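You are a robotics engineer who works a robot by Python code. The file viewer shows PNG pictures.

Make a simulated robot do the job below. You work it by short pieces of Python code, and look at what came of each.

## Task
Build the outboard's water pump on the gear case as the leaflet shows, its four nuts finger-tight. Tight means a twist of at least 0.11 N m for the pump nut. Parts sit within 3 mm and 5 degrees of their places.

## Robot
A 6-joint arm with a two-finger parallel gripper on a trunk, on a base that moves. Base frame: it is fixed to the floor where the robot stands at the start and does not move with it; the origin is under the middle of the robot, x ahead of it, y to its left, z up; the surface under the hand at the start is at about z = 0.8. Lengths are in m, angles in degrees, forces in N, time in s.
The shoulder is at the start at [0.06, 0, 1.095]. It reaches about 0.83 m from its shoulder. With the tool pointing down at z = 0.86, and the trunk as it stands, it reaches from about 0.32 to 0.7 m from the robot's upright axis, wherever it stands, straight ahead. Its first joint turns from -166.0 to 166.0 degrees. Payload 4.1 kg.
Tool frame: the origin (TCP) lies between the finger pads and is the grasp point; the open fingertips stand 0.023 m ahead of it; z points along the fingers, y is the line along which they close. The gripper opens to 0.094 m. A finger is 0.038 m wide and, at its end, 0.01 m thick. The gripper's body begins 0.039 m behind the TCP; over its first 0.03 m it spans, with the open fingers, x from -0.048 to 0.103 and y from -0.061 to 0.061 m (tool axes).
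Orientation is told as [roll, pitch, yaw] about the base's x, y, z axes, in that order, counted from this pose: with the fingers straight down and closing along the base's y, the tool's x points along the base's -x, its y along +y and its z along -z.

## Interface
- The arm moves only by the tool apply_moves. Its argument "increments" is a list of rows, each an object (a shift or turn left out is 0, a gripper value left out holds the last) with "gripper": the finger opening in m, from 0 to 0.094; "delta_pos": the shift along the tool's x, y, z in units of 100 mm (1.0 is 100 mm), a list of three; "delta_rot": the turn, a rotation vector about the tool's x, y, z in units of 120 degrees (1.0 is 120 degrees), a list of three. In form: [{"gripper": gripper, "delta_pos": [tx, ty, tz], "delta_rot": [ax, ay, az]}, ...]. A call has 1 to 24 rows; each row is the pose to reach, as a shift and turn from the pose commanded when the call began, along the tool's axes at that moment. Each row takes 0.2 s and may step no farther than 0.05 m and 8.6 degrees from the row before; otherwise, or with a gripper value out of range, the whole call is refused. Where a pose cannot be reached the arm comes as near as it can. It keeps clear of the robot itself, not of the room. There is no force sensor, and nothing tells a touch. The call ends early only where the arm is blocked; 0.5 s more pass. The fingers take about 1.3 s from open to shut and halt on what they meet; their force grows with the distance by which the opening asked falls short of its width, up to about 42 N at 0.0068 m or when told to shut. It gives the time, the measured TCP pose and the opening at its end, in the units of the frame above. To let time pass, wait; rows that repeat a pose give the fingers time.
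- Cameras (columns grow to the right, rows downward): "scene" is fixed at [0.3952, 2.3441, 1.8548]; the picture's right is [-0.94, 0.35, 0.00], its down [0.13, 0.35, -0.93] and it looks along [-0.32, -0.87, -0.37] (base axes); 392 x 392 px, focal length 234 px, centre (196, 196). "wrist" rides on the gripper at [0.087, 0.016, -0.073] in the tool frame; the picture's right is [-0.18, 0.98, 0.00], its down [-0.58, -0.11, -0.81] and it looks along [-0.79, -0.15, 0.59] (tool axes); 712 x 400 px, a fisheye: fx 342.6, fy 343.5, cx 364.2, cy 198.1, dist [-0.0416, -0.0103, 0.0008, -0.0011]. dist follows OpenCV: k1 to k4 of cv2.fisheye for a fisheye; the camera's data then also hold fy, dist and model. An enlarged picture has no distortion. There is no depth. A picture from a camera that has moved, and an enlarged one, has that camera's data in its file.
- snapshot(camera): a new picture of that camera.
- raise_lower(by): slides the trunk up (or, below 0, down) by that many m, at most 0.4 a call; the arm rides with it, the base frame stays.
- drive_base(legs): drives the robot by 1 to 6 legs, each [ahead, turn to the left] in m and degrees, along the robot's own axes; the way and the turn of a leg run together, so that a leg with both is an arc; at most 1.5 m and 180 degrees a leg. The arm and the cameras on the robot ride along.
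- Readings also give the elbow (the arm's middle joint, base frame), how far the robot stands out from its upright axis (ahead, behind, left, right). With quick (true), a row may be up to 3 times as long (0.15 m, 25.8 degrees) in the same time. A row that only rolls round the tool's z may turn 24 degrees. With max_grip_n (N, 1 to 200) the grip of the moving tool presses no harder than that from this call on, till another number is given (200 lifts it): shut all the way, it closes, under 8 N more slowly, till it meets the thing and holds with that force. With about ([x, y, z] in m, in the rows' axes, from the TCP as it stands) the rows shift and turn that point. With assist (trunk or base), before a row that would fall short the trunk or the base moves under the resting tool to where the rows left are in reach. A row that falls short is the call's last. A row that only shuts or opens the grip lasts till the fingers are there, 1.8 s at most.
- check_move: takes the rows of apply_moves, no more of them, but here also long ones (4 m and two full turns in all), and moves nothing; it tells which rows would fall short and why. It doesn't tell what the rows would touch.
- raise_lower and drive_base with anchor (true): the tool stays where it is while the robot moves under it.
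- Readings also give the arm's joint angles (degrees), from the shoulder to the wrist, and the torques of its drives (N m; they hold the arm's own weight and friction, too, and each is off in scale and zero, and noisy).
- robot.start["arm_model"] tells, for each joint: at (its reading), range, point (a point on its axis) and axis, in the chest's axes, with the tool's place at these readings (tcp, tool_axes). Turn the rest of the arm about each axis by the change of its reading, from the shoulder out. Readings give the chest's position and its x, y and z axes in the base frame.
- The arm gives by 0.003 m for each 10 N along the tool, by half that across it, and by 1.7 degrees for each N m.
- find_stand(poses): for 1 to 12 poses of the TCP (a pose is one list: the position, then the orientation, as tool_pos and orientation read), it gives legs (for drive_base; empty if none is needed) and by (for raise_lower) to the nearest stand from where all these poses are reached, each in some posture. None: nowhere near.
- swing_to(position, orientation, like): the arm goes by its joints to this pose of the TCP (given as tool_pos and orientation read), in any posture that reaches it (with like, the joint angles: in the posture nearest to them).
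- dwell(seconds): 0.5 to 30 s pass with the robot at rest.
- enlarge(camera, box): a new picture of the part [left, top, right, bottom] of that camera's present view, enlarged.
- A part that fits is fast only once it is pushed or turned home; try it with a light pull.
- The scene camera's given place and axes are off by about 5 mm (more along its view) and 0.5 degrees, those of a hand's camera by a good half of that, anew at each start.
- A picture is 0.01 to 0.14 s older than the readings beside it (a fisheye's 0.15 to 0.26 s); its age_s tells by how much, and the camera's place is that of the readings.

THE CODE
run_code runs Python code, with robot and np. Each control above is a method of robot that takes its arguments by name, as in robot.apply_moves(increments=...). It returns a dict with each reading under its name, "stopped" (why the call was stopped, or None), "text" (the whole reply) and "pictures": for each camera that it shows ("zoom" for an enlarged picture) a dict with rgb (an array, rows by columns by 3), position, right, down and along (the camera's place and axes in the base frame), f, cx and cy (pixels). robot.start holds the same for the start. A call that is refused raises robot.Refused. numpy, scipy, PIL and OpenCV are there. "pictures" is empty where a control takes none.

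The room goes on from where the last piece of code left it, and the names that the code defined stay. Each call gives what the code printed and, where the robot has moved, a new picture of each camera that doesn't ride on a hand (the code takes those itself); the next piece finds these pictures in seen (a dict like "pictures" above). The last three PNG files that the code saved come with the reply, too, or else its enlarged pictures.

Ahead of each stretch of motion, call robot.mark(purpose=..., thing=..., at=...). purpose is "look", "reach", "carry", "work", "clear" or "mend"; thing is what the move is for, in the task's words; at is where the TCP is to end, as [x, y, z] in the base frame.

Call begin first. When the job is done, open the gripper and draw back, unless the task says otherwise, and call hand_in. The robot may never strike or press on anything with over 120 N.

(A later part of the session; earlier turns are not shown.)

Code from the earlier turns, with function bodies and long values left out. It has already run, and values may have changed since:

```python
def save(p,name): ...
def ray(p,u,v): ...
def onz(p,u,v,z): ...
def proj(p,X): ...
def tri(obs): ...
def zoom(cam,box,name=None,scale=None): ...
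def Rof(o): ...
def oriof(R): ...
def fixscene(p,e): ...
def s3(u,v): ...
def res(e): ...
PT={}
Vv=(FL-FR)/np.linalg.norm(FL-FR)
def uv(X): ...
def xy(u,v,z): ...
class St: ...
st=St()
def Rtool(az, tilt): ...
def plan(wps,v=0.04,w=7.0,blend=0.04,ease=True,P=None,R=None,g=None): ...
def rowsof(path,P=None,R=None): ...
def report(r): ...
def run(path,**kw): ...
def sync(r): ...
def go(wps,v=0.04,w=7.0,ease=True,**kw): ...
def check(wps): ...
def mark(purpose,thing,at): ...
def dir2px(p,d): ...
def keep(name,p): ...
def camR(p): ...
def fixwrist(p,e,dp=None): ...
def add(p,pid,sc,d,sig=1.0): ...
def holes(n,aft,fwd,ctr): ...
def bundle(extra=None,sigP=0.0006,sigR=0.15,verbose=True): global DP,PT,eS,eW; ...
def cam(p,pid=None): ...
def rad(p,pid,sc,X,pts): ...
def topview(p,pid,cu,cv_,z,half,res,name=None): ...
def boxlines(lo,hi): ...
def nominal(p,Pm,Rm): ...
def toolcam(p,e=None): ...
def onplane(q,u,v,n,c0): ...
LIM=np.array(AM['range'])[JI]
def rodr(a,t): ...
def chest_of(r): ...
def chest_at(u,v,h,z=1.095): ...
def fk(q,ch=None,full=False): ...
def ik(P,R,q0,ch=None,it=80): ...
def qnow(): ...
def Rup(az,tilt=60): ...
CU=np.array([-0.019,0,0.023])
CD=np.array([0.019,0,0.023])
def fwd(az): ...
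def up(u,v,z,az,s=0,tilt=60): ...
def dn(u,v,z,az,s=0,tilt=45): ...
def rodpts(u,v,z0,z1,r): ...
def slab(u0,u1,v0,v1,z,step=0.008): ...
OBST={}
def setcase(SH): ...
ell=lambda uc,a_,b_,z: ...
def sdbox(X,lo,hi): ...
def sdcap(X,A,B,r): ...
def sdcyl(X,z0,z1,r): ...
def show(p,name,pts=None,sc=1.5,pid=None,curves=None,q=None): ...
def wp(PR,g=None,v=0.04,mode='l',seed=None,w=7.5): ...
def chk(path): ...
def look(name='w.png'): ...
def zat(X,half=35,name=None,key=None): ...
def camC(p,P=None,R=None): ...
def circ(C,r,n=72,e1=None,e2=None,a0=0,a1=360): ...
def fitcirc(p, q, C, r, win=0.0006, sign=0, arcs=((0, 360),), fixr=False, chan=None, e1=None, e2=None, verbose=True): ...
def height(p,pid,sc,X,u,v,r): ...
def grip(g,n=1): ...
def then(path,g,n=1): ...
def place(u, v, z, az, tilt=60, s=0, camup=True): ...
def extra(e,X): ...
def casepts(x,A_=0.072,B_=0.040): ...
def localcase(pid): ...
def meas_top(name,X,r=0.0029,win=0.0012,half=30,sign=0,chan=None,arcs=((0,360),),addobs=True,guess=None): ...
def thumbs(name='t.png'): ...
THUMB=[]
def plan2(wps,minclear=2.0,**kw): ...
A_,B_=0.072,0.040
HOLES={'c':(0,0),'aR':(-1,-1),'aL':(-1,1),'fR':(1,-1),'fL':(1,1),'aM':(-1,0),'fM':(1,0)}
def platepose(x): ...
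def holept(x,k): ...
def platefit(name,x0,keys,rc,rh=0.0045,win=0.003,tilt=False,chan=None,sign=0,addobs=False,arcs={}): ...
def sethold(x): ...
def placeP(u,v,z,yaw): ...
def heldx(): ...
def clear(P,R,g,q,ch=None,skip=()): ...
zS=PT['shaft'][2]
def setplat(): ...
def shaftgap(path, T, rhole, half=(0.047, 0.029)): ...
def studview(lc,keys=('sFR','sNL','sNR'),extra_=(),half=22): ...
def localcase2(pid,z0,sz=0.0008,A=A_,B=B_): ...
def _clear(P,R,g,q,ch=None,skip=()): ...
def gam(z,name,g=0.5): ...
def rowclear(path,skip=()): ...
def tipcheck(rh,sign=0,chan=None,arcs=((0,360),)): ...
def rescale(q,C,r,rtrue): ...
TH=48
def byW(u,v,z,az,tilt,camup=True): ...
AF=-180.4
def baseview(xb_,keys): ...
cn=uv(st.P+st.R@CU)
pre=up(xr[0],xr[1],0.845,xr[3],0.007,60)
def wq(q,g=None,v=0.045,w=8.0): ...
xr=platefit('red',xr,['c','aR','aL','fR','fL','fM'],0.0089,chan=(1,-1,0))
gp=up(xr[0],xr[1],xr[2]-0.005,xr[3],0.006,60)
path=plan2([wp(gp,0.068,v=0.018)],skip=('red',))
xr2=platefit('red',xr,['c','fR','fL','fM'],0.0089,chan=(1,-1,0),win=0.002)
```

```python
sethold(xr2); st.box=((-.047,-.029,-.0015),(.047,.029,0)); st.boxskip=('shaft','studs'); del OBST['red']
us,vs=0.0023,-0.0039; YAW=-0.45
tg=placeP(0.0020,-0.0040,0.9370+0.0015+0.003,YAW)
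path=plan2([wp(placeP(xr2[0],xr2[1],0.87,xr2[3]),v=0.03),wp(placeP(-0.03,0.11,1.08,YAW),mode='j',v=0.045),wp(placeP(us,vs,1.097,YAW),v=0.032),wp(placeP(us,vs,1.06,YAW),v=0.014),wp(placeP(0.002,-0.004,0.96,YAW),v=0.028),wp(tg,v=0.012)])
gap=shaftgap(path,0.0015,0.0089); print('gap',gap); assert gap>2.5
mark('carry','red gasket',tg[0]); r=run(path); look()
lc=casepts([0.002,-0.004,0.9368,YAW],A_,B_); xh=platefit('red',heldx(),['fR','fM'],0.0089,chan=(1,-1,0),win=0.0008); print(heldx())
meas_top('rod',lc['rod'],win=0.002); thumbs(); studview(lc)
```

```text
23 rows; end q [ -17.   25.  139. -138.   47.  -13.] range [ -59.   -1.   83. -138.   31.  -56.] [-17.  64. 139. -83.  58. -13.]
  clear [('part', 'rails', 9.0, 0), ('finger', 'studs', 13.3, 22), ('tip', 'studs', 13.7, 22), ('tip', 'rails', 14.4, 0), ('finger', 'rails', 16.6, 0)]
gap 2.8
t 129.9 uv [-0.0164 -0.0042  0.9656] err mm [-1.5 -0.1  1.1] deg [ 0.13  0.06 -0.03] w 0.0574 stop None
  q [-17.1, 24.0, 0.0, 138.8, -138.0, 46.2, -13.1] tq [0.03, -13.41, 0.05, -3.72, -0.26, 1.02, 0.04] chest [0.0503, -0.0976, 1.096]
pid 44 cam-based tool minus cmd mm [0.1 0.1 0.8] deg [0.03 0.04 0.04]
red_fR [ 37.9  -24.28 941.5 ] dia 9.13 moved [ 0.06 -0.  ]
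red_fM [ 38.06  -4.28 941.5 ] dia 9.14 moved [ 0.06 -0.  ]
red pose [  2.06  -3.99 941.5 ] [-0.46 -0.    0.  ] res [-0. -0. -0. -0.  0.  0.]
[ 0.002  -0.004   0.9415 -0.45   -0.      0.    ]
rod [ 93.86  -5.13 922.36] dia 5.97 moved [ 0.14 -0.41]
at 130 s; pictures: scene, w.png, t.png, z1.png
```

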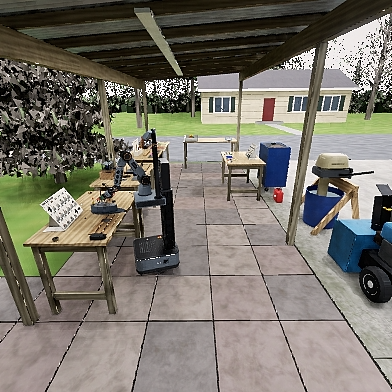

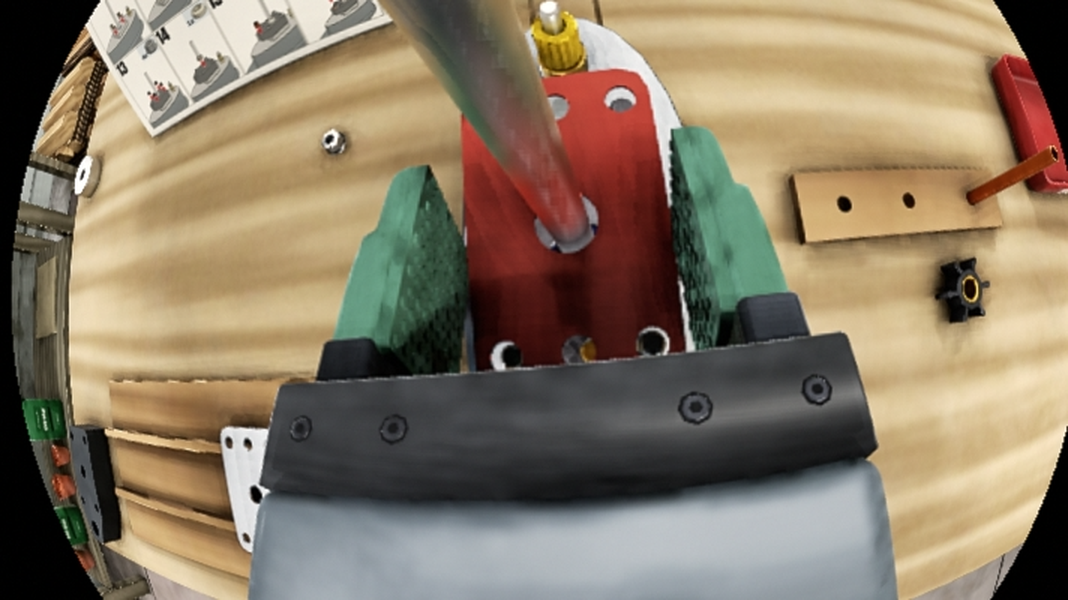

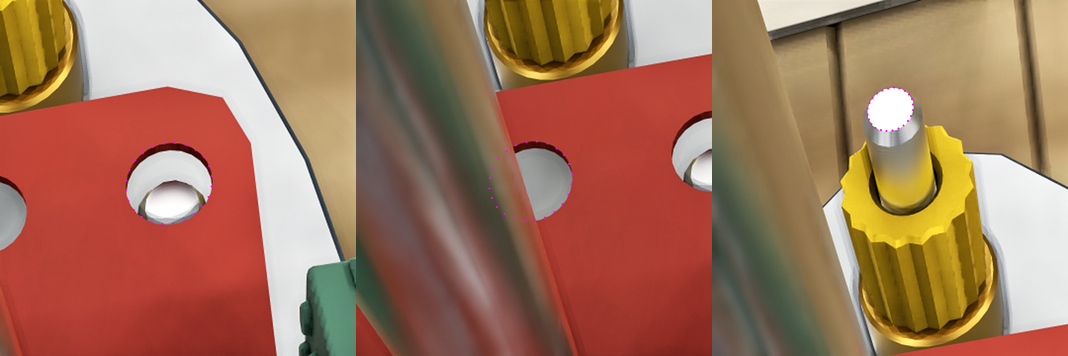

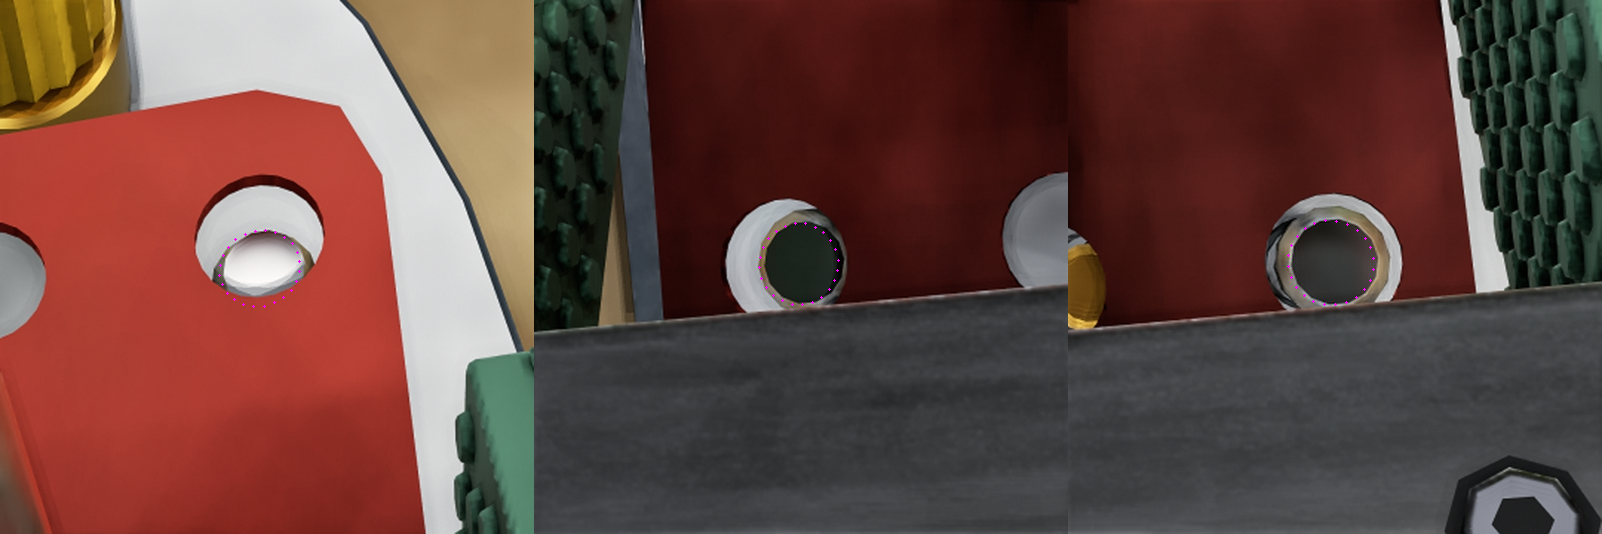

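```python
import inspect
print('CU',CU,'CD',CD,'HOLES',HOLES,A_,B_)
print(heldx(), st.box, st.boxskip, qnow())
look('w.png')
```

```text
CU [-0.019  0.     0.023] CD [0.019 0.    0.023] HOLES {'c': (0, 0), 'aR': (-1, -1), 'aL': (-1, 1), 'fR': (1, -1), 'fL': (1, 1), 'aM': (-1, 0), 'fM': (1, 0)} 0.072 0.04
[ 0.002  -0.004   0.9415 -0.45   -0.      0.    ] ((-0.047, -0.029, -0.0015), (0.047, 0.029, 0)) ('shaft', 'studs') [ -17.1   24.   138.8 -138.    46.2  -13.1]
pid 45 cam-based tool minus cmd mm [0.1 0.1 0.8] deg [0.03 0.04 0.04]
at 130 s; pictures: w.png
```

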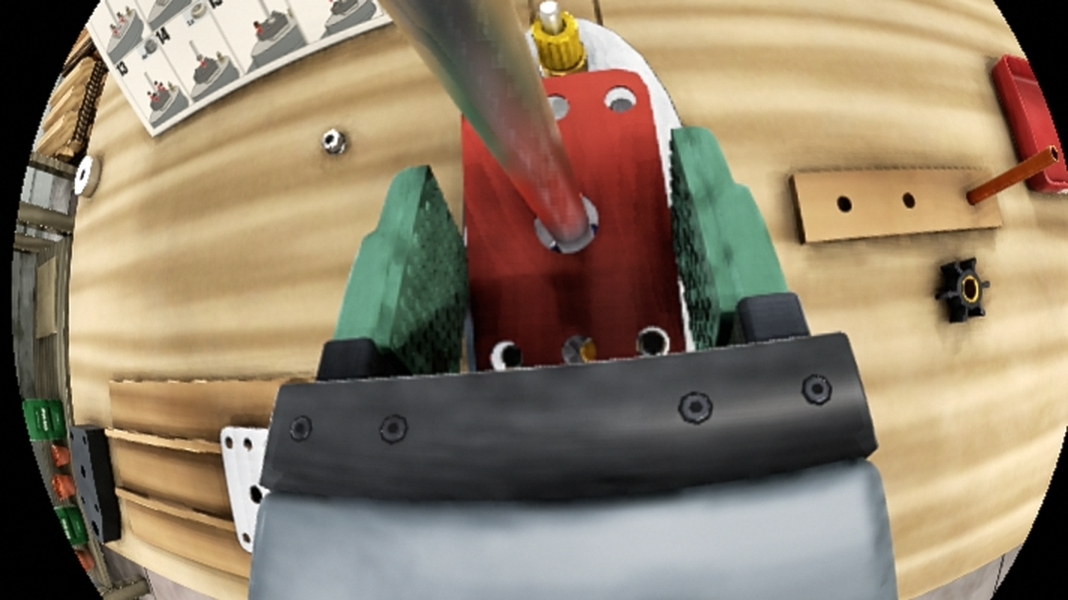

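View /workdir/runs/start0/leaf.png

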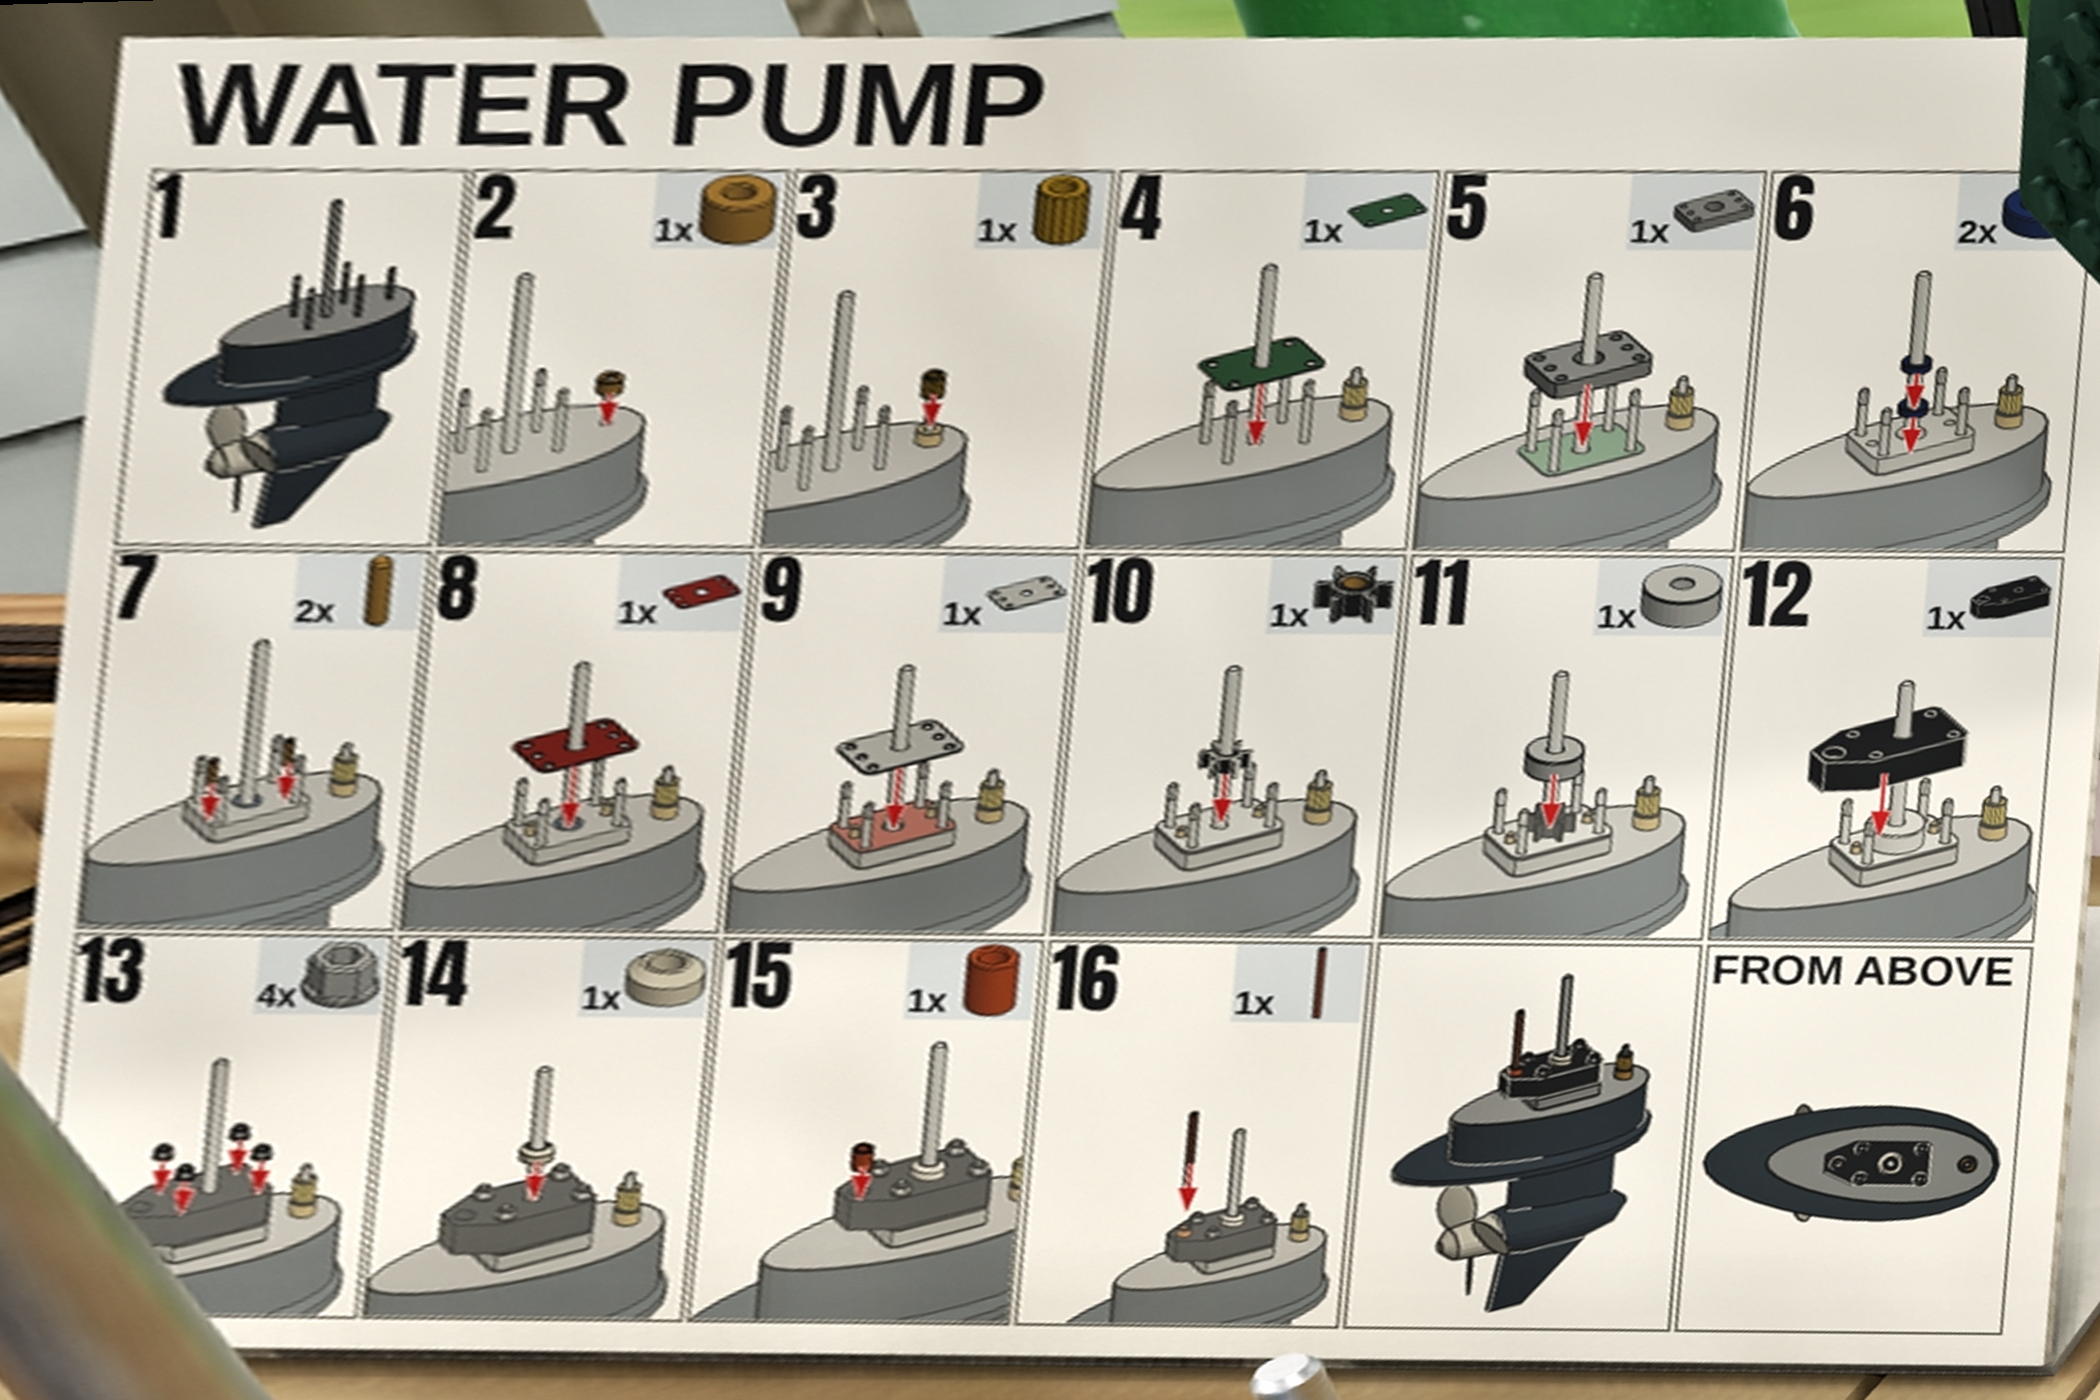

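```python
print({k:(len(v), (uv(np.array(v)[:,:3].min(0))*1000).round(0), np.array(v)[:,2].max().round(4)) for k,v in OBST.items()})
print(LIM)
```

```text
{'shaft': (47, array([  1.,  -4., 872.]), np.float64(1.0595)), 'rod': (19, array([ 93.,  -4., 872.]), np.float64(0.9204)), 'studs': (64, array([-27., -47., 872.]), np.float64(0.9355)), 'case': (1524, array([-177., -144.,  812.]), np.float64(0.873)), 'tube': (24, array([  29., -264.,  810.]), np.float64(0.9065)), 'tray': (154, array([  50., -532.,  827.]), np.float64(0.827)), 'holder': (161, array([  14., -306.,  810.]), np.float64(0.81)), 'leaflet': (660, array([232., -42., 800.]), np.float64(1.0725)), 'plate': (117, array([-152.,  182.,  820.]), np.float64(0.8199)), 'hous': (153, array([-196.,  460.,  832.]), np.float64(0.8322)), 'rails': (824, array([-140.,   89.,  814.]), np.float64(0.8145)), 'orange': (16, array([ 240., -343.,  821.]), np.float64(0.8211)), 'white': (16, array([ 297., -193.,  812.]), np.float64(0.8116)), 'imp': (16, array([ -41., -264.,  818.]), np.float64(0.818)), 'cup': (16, array([185., 524., 821.]), np.float64(0.8212)), 'nutA': (1, array([121., 162., 802.]), np.float64(0.802)), 'nutB': (1, array([-138., -535.,  802.]), np.float64(0.802)), 'nutC': (1, array([-174., -490.,  802.]), np.float64(0.802)), 'nutD': (1, array([-209., -390.,  802.]), np.float64(0.802)), 'nutold': (1, array([ 364., -533.,  803.]), np.float64(0.803)), 'robot': (167, array([-465., -373.,  906.]), np.float64(1.076)), 'stack': (260, array([-35., -63., 890.]), np.float64(0.89)), 'dowA': (5, array([-35.,  -3., 880.]), np.float64(0.899)), 'dowF': (5, array([ 37.,  -4., 880.]), np.float64(0.899))}
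[[-164.  164.]
 [ -84.  118.]
 [   2.  147.]
 [-164.  164.]
 [-115.  115.]
 [-172.  172.]]
at 130 s; pictures: none, as the robot has not moved
```

```python
st.boxskip=('shaft','studs','dowA','dowF','stack','case')
Pe=placeP(0.002,-0.0042,0.8975,YAW)
path=plan2([wp(placeP(0.002,-0.0042,0.932,YAW),v=0.005),wp(placeP(0.002,-0.0042,0.906,YAW),v=0.014),wp(Pe,v=0.005)],minclear=1.0)
rowclear(path)
mark('carry','red gasket',Pe[0]); print(st.last['joint torques'])
r=run(path); look('w.png'); zoom('scene',[96,194,116,214],'s.png')
```

```text
8 rows; end q [ -17.   34.  137. -142.   52.   -7.] range [ -17.   25.  137. -142.   47.  -13.] [ -17.   34.  139. -138.   52.   -7.]
  clear [('finger', 'studs', 2.2, 3), ('block', 'studs', 2.3, 7), ('tip', 'stack', 3.0, 7), ('tip', 'studs', 8.9, 2), ('body', 'studs', 10.3, 7)]
1:12fin-studs 3:10fin-studs 7:5fin-studs 10:2fin-studs 11:2fin-studs 7:2fin-studs 3:2fin-studs 1:2fin-studs
[0.03, -13.41, 0.05, -3.72, -0.26, 1.02, 0.04]
t 131.8 uv [-0.0152 -0.0023  0.9211] err mm [-0.4  1.9  0.6] deg [ 0.13  0.06 -0.03] w 0.0574 stop None
  q [-17.0, 33.3, 0.0, 136.9, -142.2, 51.9, -6.8] tq [-0.57, -13.97, 0.12, -3.08, -0.13, 1.12, 0.02] chest [0.0503, -0.0976, 1.096]
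pid 46 cam-based tool minus cmd mm [0.4 0.4 1.2] deg [ 0.11  0.04 -0.03]
at 132 s; pictures: scene, w.png, s.png
```

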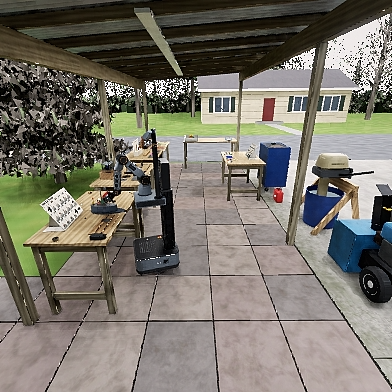

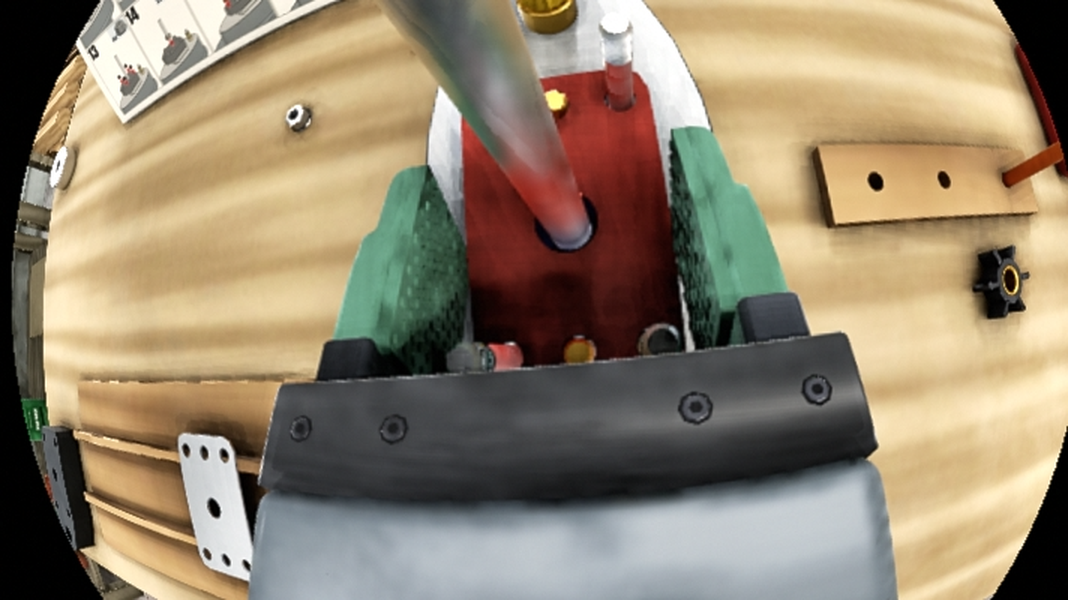

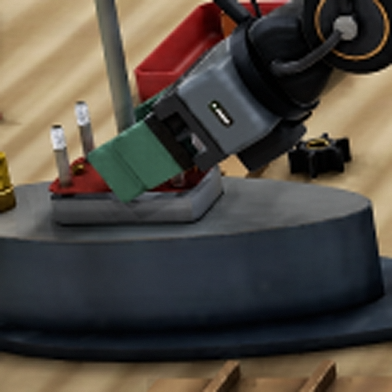

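```python
print((uv(PT['plate_c'])*1000).round(1), {k:(uv(v)*1000).round(1) for k,v in PT.items() if k.startswith('plate') or k.startswith('red')})
st.box=None
P0,R0_=st.P.copy(),st.R.copy()
back=(P0-0.058*R0_[:,2]+[0,0,0.003],R0_)
pc=uv(PT['plate_c'])
pre=up(pc[0],pc[1],0.817+0.026,0,0.004)
mid=(back[0]+0.07*Vv+[0,0,0.004],R0_)
OBST['stack']=[(x,y,0.8915,r_) for x,y,z_,r_ in OBST['stack']]
path=plan2([wp(back,0.068,v=0.025),wp(mid,0.072,v=0.035),wp(pre,0.076,v=0.04)],start=(st.P,st.R,0.068,qnow()),minclear=0.5)
rowclear(path); chk(path)
```

```text
[-117.1  237.7  817.8] {'plate': array([-118.2,  240.9,  817.7]), 'red': array([-117.4,  330.2,  816.9]), 'red_c': array([-116.1,  326.9,  817.4]), 'plate_c': array([-117.1,  237.7,  817.8]), 'plate_aR': array([-153.1,  217.7,  818.1]), 'plate_aM': array([-152.9,  237.7,  817.7]), 'plate_aL': array([-152.5,  257.6,  818.2]), 'plate_fR': array([-81.3, 217.2, 818.2]), 'plate_fM': array([-81. , 236.8, 818.3]), 'plate_fL': array([-80.7, 257.1, 818.4]), 'red_aR': array([-152.3,  307.5,  817.8]), 'red_aM': array([-152.3,  327.5,  817.9]), 'red_aL': array([-152.1,  347.4,  818.1]), 'red_fR': array([-80.4, 306.9, 818. ]), 'red_fM': array([-80.2, 326.9, 817.9]), 'red_fL': array([-80.2, 346.9, 818.1])}
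12 rows; end q [-56.  52. 107. -94.  56. -25.] range [ -56.   25.  107. -142.   51.  -25.] [-18.  52. 143. -94.  56.  -7.]
  clear [('tip', 'studs', 5.9, 3), ('tip', 'stack', 6.6, 0), ('finger', 'studs', 9.7, 0), ('block', 'studs', 11.7, 0), ('body', 'studs', 16.7, 0)]
6:7tip-stack 17:10fin-studs 22:8tip-studs 21:6tip-studs 30:12tip-studs 34:16tip-studs 37:37tip-case 38:51tip-case 38:55tip-plate 38:39tip-plate 26:28tip-plate 10:24tip-plate
every row is in reach
at 132 s; pictures: scene
```

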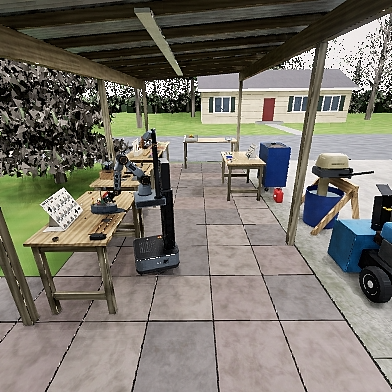

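```python
mark('clear','red gasket',back[0]); r=run(grip(0.068)); look('w0.png'); zoom('scene',[96,194,116,214],'s.png')
```

```text
t 132.6 uv [-0.0153 -0.0021  0.921 ] err mm [-0.4  2.1  0.5] deg [ 0.13  0.06 -0.03] w 0.0684 stop None
  q [-17.1, 33.3, 0.0, 136.9, -142.2, 51.9, -6.8] tq [-0.21, -14.13, 0.14, -2.89, -0.11, 1.05, -0.01] chest [0.0503, -0.0976, 1.096]
pid 47 cam-based tool minus cmd mm [0.4 0.5 1.2] deg [ 0.1   0.04 -0.02]
at 133 s; pictures: scene, w0.png, s.png
```

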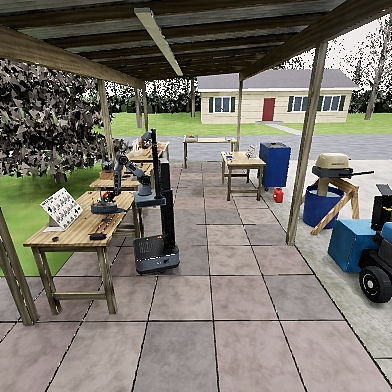

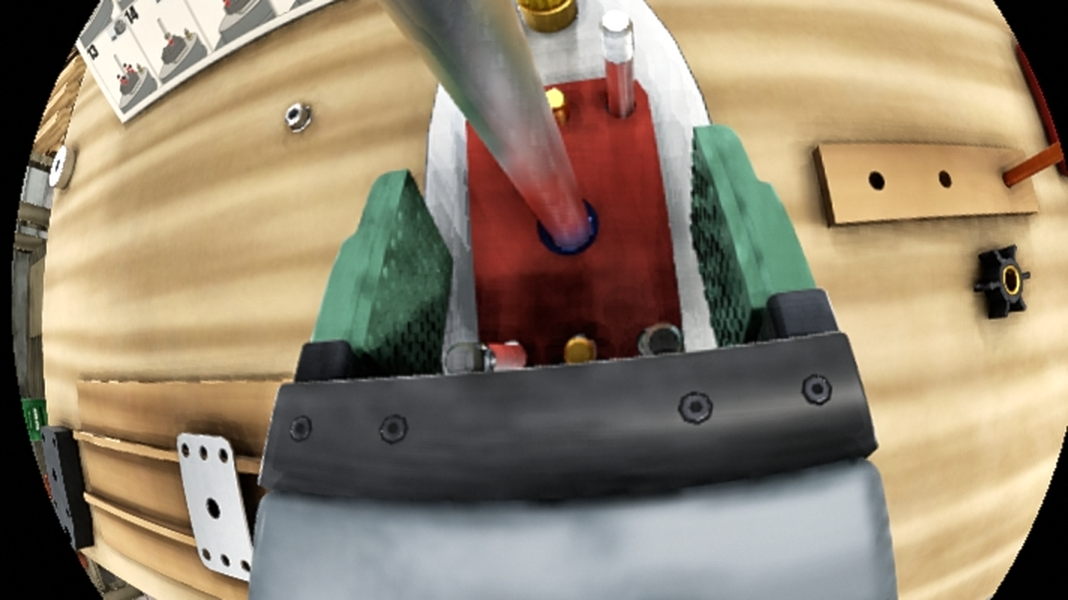

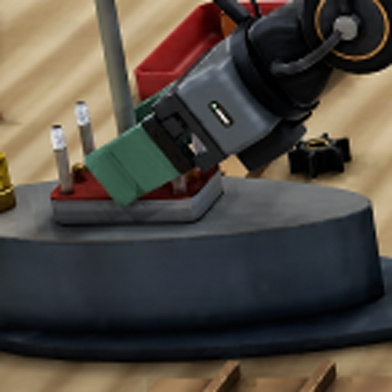

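```python
mark('reach','wear plate',pre[0]); r=run(path); look('w.png'); zoom('scene',[96,194,116,214],'s.png')
THUMB.clear()
xw=platefit('plate',[pc[0],pc[1],0.817,-0.45,0,0],['c','aR','aL','fR','fL','fM'],0.007,win=0.003)
thumbs()
```

```text
t 135.5 uv [-0.1336  0.2404  0.8714] err mm [-2.   2.7  0.4] deg [ 0.03  0.09 -0.14] w 0.0763 stop None
  q [-55.9, 51.6, 0.0, 106.6, -93.6, 55.9, -25.3] tq [0.2, -18.54, 0.16, -3.55, -0.45, 0.88, 0.04] chest [0.0503, -0.0976, 1.096]
pid 48 cam-based tool minus cmd mm [-1.7  1.6  1.4] deg [-0.09  0.03 -0.18]
plate_c [-114.94  236.45  817.  ] dia 13.92 moved [ 2.17 -1.22]
plate_aR [-151.1   216.62  817.  ] dia 9.11 moved [ 2.16 -1.34]
plate_aL [-150.84  256.43  817.  ] dia 8.78 moved [ 2.11 -1.52]
plate_fR [-78.95 216.26 817.  ] dia 9.14 moved [ 2.32 -1.13]
plate_fL [-78.74 256.34 817.  ] dia 9.14 moved [ 2.22 -1.05]
plate_fM [-78.85 236.3  817.  ] dia 9.14 moved [ 2.26 -1.09]
plate pose [-114.95  236.41  817.19] [-0.22 -0.   -0.  ] res [ 0.4 -0.5  1.2 -1.3 -2.2  0.8 -0.1  0.   0.5  0.7  0.2  0.3 -0.2 -0. ]
at 135 s; pictures: scene, w.png, s.png, t.png
```

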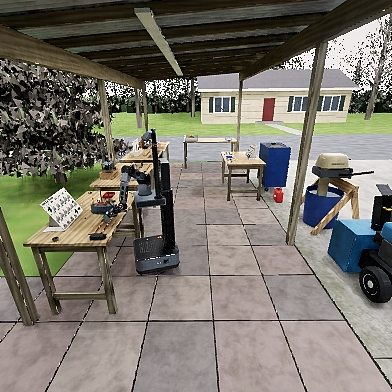

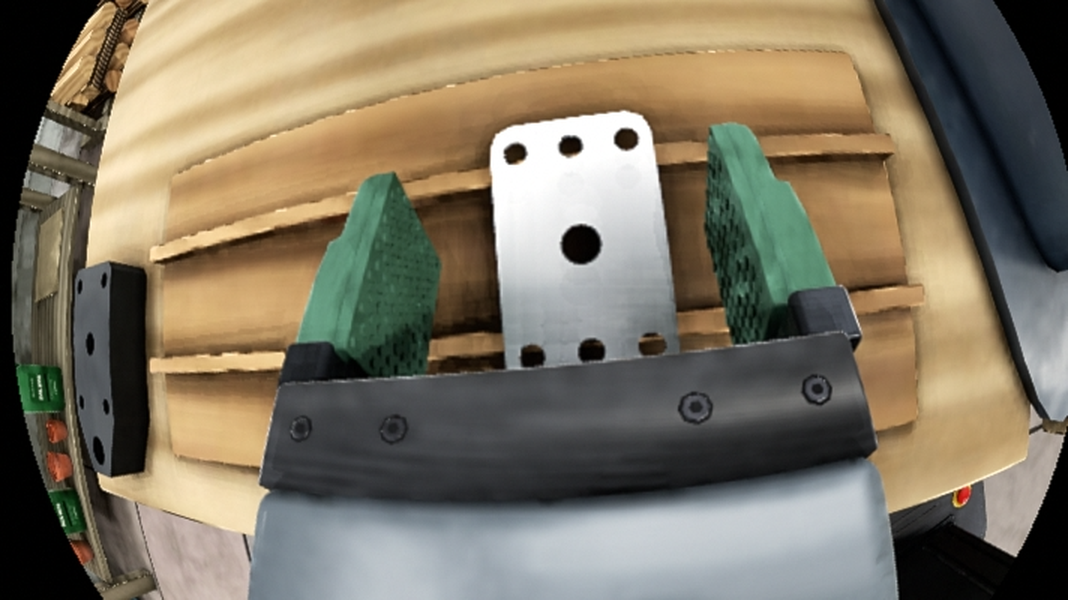

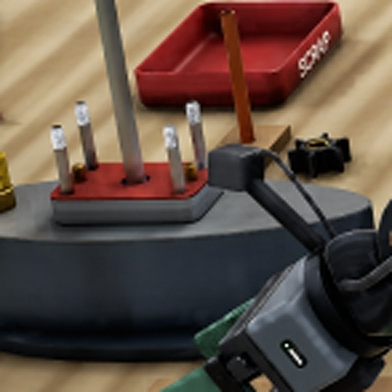

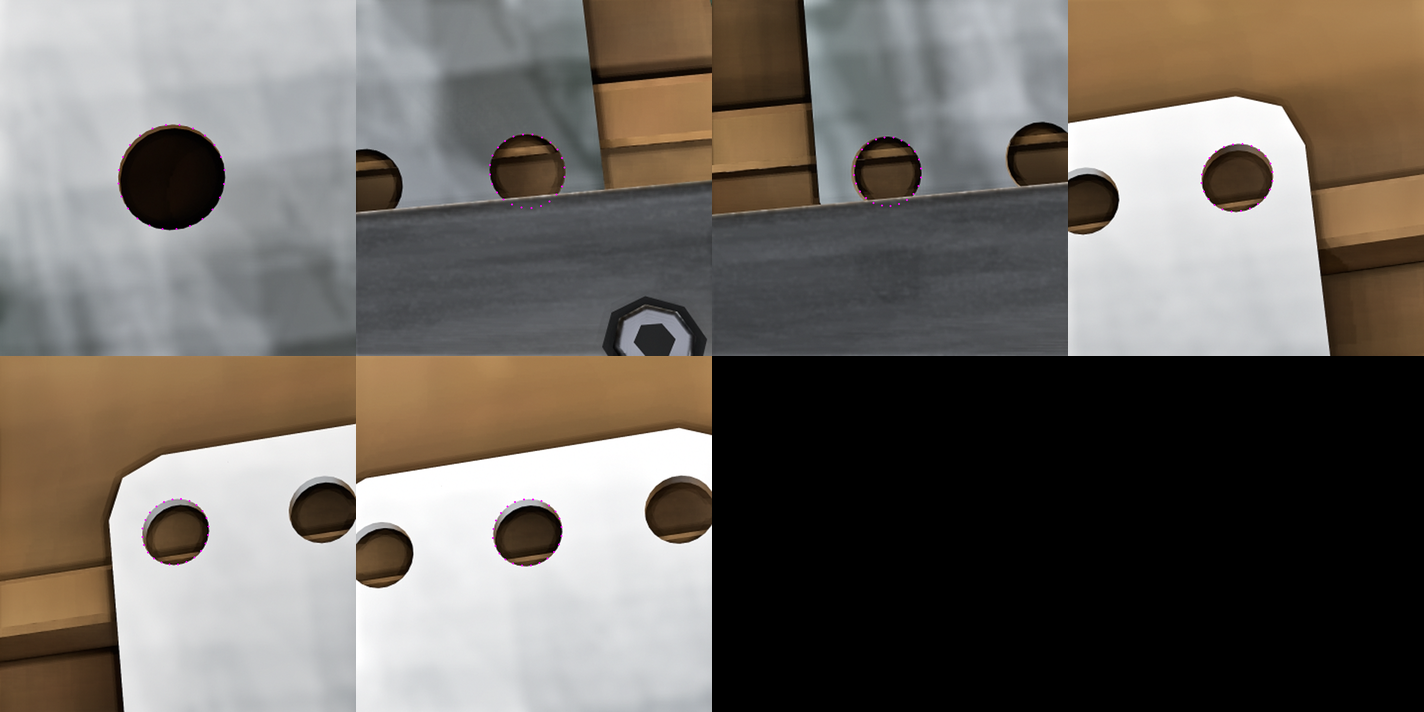

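```python
Pg=up(xw[0],xw[1],xw[2]-0.0055,xw[3],0.005)
path=plan2([wp(Pg,0.068,v=0.014)],skip=('plate',),minclear=1)
mark('reach','wear plate',Pg[0]); r=run(then(path,0.053)); look('w.png')
THUMB.clear()
xh=platefit('plate',xw,['c','aR','aL','fR','fL','fM'],0.007,win=0.002,tilt=True)
thumbs()
```

```text
5 rows; end q [-56.  57. 104. -96.  56. -22.] range [-56.  52. 104. -96.  56. -25.] [-56.  57. 106. -94.  56. -22.]
  clear [('tip', 'rails', 7.5, 4), ('finger', 'rails', 8.2, 4), ('tip', 'bench', 13.9, 4), ('bump', 'bench', 19.8, 4), ('block', 'rails', 25.6, 4)]
t 138.0 uv [-0.132   0.236   0.8419] err mm [-1.6 -0.4  2.3] deg [-0.08 -0.08 -0.01] w 0.0576 stop None
  q [-55.6, 56.6, 0.0, 104.5, -95.8, 56.1, -21.9] tq [-0.57, -18.86, 0.25, -3.42, -0.35, 0.9, -0.02] chest [0.0502, -0.0976, 1.096]
pid 49 cam-based tool minus cmd mm [-0.9  0.5  0.9] deg [-0.04  0.    0.06]
plate_c [-115.53  236.53  817.19] dia 13.94 moved [-0.57  0.12]
plate_aR [-151.76  216.72  817.19] dia 9.16 moved [-0.73  0.17]
plate_aL [-151.5   256.79  817.19] dia 9.17 moved [-0.62  0.25]
plate_fR [-79.52 216.27 817.19] dia 9.15 moved [-0.49  0.  ]
plate_fL [-79.28 256.39 817.19] dia 9.16 moved [-0.4   0.12]
plate_fM [-79.4  236.33 817.19] dia 9.16 moved [-0.44  0.06]
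plate pose [-115.62  236.51  817.54] [-0.35 -0.14 -0.01] res [-0.3  0.2  0.1 -0.2 -0.   0.1  0.1 -0.   0.  -0.   0.  -0.  -0.  -0. ]
at 138 s; pictures: scene, w.png, t.png
```

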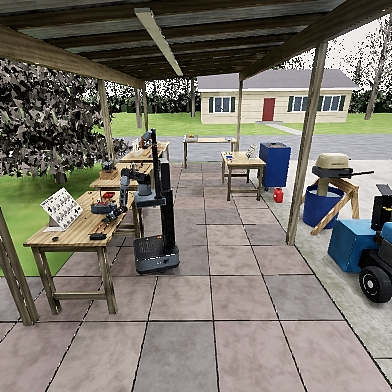

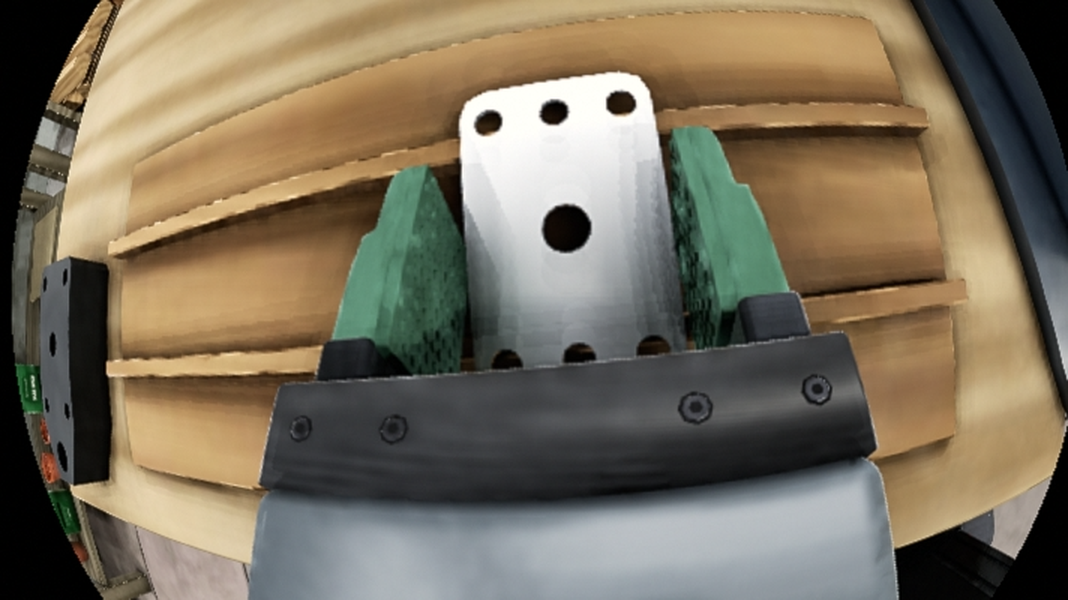

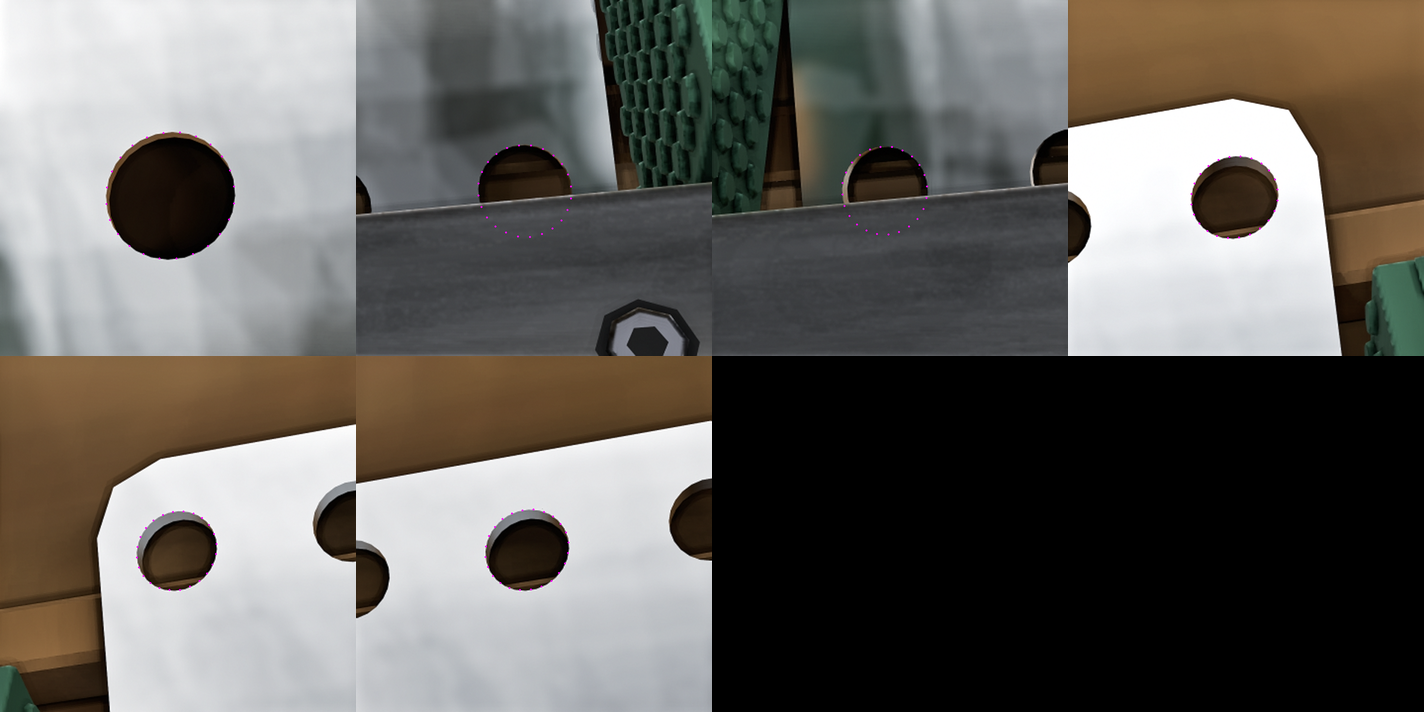

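```python
sethold(xh); OBST.pop('plate'); st.box=((-0.047,-0.029,-0.002),(0.047,0.029,0)); st.boxskip=('rails',)
Pe=placeP(0.0024,-0.0037,zS+0.006,YAW)
path=plan2([wp((st.P+[0,0,0.03],st.R),v=0.025),wp(placeP(-0.04,0.11,zS-0.02,YAW),v=0.045),wp(placeP(-0.005,0.045,zS+0.022,YAW),v=0.04),wp(placeP(0.0024,-0.0037,zS+0.02,YAW),v=0.03),wp(Pe,v=0.012)],minclear=1.5)
rowclear(path); print(shaftgap(path,0.002,0.007)); chk(path)
```

```text
14 rows; end q [ -17.    2.  136. -112.   32.  -45.] range [ -56.    1.  105. -112.   31.  -53.] [-17.  56. 136. -95.  56. -22.]
  clear [('part', 'shaft', 1.7, 13), ('tip', 'rails', 13.2, 0), ('tip', 'shaft', 13.8, 10), ('finger', 'rails', 14.8, 0), ('tip', 'bench', 20.5, 0)]
7:13tip-rails 19:31tip-rails 34:57tip-rails 43:88tip-rails 44:112tip-case 44:108tip-studs 44:98tip-shaft 41:70tip-shaft 39:44tip-shaft 35:19tip-shaft 30:14tip-shaft 19:11par-shaft 8:5par-shaft 3:2par-shaft
4.0
every row is in reach
at 138 s; pictures: scene
```

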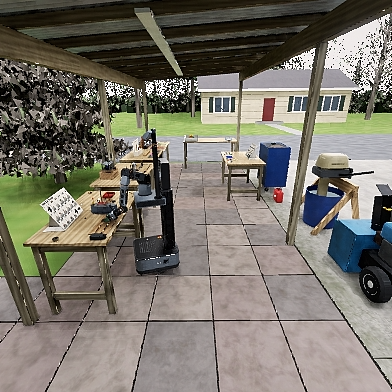

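```python
mark('carry','wear plate',placeP(0.002,-0.004,0.899,YAW)[0]); r=run(path); look('w.png')
THUMB.clear(); xh2=platefit('plate',heldx(),['c','aR','aL','fR','fL','fM'],0.007,win=0.001,tilt=True); THUMB.clear(); print((heldx()*[1e3,1e3,1e3,1,1,1]).round(2))
Cs,Ch=tipcheck(0.007)
```

```text
t 141.3 uv [-0.0131 -0.003   1.0919] err mm [-0.8  0.7  0.6] deg [ 0.06  0.04 -0.14] w 0.0576 stop None
  q [-16.8, 1.2, 0.0, 136.4, -111.5, 31.3, -46.5] tq [-0.24, -9.28, 0.43, -6.34, -0.53, 0.92, 0.05] chest [0.0503, -0.0976, 1.096]
pid 50 cam-based tool minus cmd mm [-1.   0.3  2.3] deg [ 0.04 -0.02 -0.07]
plate_c [   2.48   -3.67 1069.17] dia 13.89 moved [0.08 0.03]
plate_aR [ -33.71  -23.42 1069.17] dia 9.15 moved [ 0.04 -0.  ]
plate_aL [ -33.39   16.58 1069.17] dia 9.15 moved [ 0.05 -0.  ]
plate_fR [  38.27  -23.98 1069.17] dia 9.12 moved [0.03 0.01]
plate_fL [  38.58   16.01 1069.17] dia 9.13 moved [ 0.02 -0.01]
plate_fM [  38.43   -3.98 1069.17] dia 9.12 moved [ 0.03 -0.  ]
plate pose [   2.46   -3.7  1069.17] [-0.45  0.1  -0.03] res [ 0.5  0.4 -0.  -0.3 -0.3  0.  -0.1 -0.1  0.   0.  -0.  -0.   0.  -0. ]
[   2.4    -3.7  1069.17   -0.45    0.      0.  ]
shaft [   2.24   -3.42 1062.17] dia 8.9 moved [-0.06  0.48]
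circle [   2.46   -3.7  1069.17] dia 13.91 n 107 mad mm 0.018
shaft minus hole [-0.21  0.27 -7.  ]
at 141 s; pictures: scene, w.png, z1.png
```

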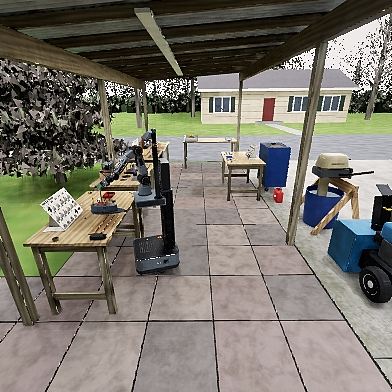

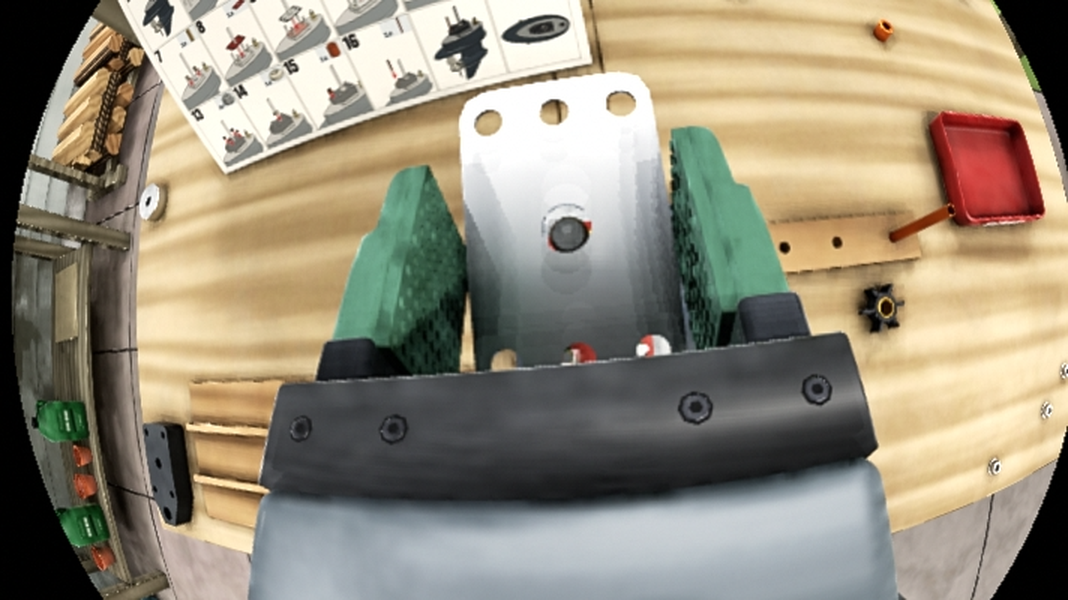

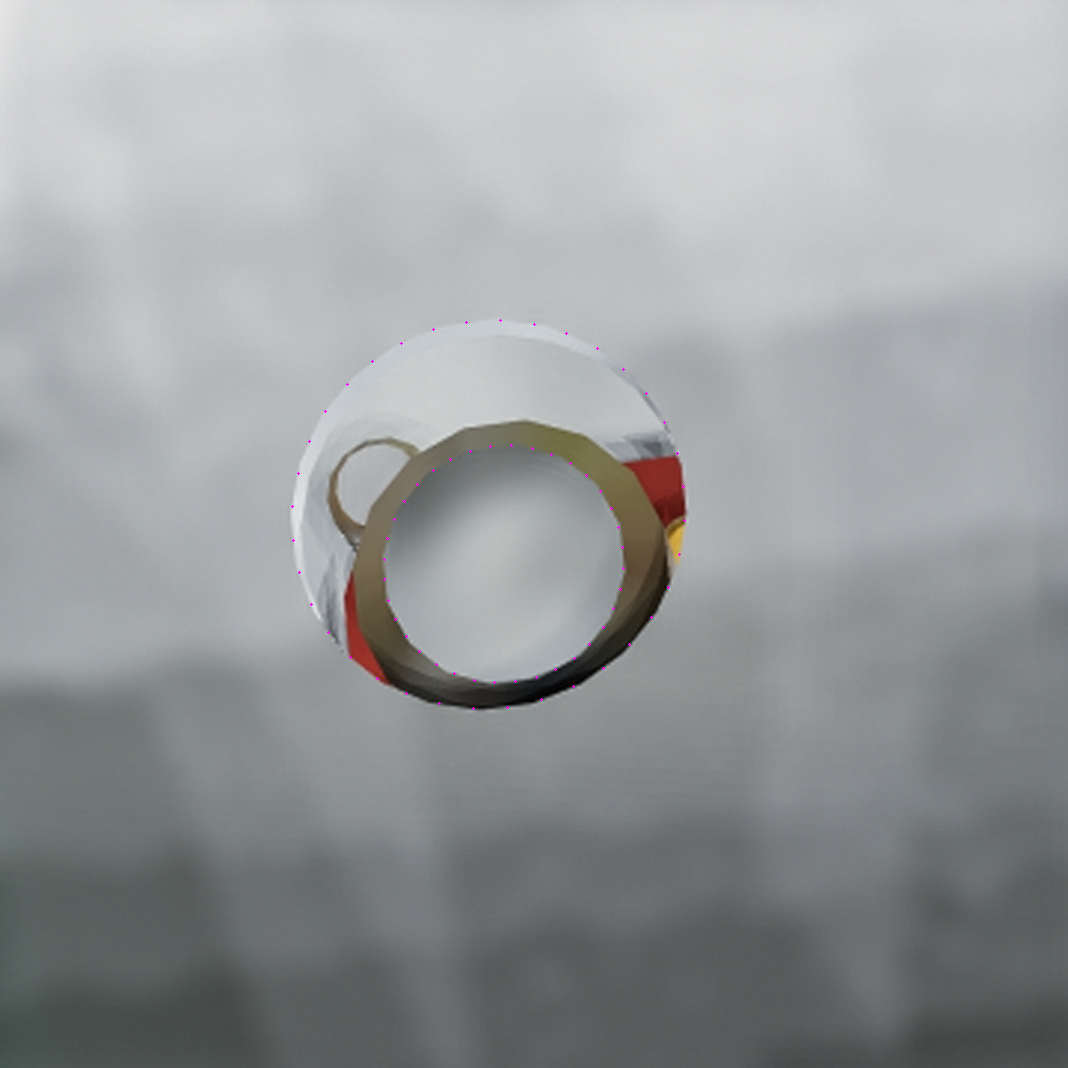

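```python
st.boxskip=('shaft','studs','dowA','dowF','stack','case')
path=plan2([wp(placeP(0.0022,-0.0036,zS-0.006,YAW),v=0.008),wp(placeP(0.002,-0.0041,0.955,YAW),v=0.03),wp(placeP(0.002,-0.0041,0.942,YAW),v=0.012)],minclear=1.0)
r=run(path); look('w.png')
lc=casepts([0.002,-0.0041,0.937,YAW]); studview(lc,extra_=[circ(holept(heldx(),k),0.00457,30) for k in HOLES if k!='c'])
```

```text
8 rows; end q [ -17.   25.  138. -138.   46.  -13.] range [ -17.    2.  137. -138.   32.  -45.] [ -17.   25.  139. -113.   46.  -13.]
  clear [('finger', 'studs', 14.0, 7), ('tip', 'studs', 14.9, 7), ('tip', 'shaft', 20.1, 5), ('camera', 'shaft', 20.3, 7), ('finger', 'shaft', 20.5, 4)]
t 143.2 uv [-0.014  -0.0032  0.9659] err mm [-1.3  0.9  1.8] deg [ 0.06  0.04 -0.14] w 0.0576 stop None
  q [-16.9, 24.2, 0.0, 138.4, -137.7, 46.0, -13.4] tq [-0.28, -14.01, 0.35, -3.91, -0.22, 1.16, 0.06] chest [0.0504, -0.0976, 1.096]
pid 51 cam-based tool minus cmd mm [-0.8  0.1  2.5] deg [-0.06  0.02 -0.2 ]
at 143 s; pictures: scene, w.png, z1.png
```

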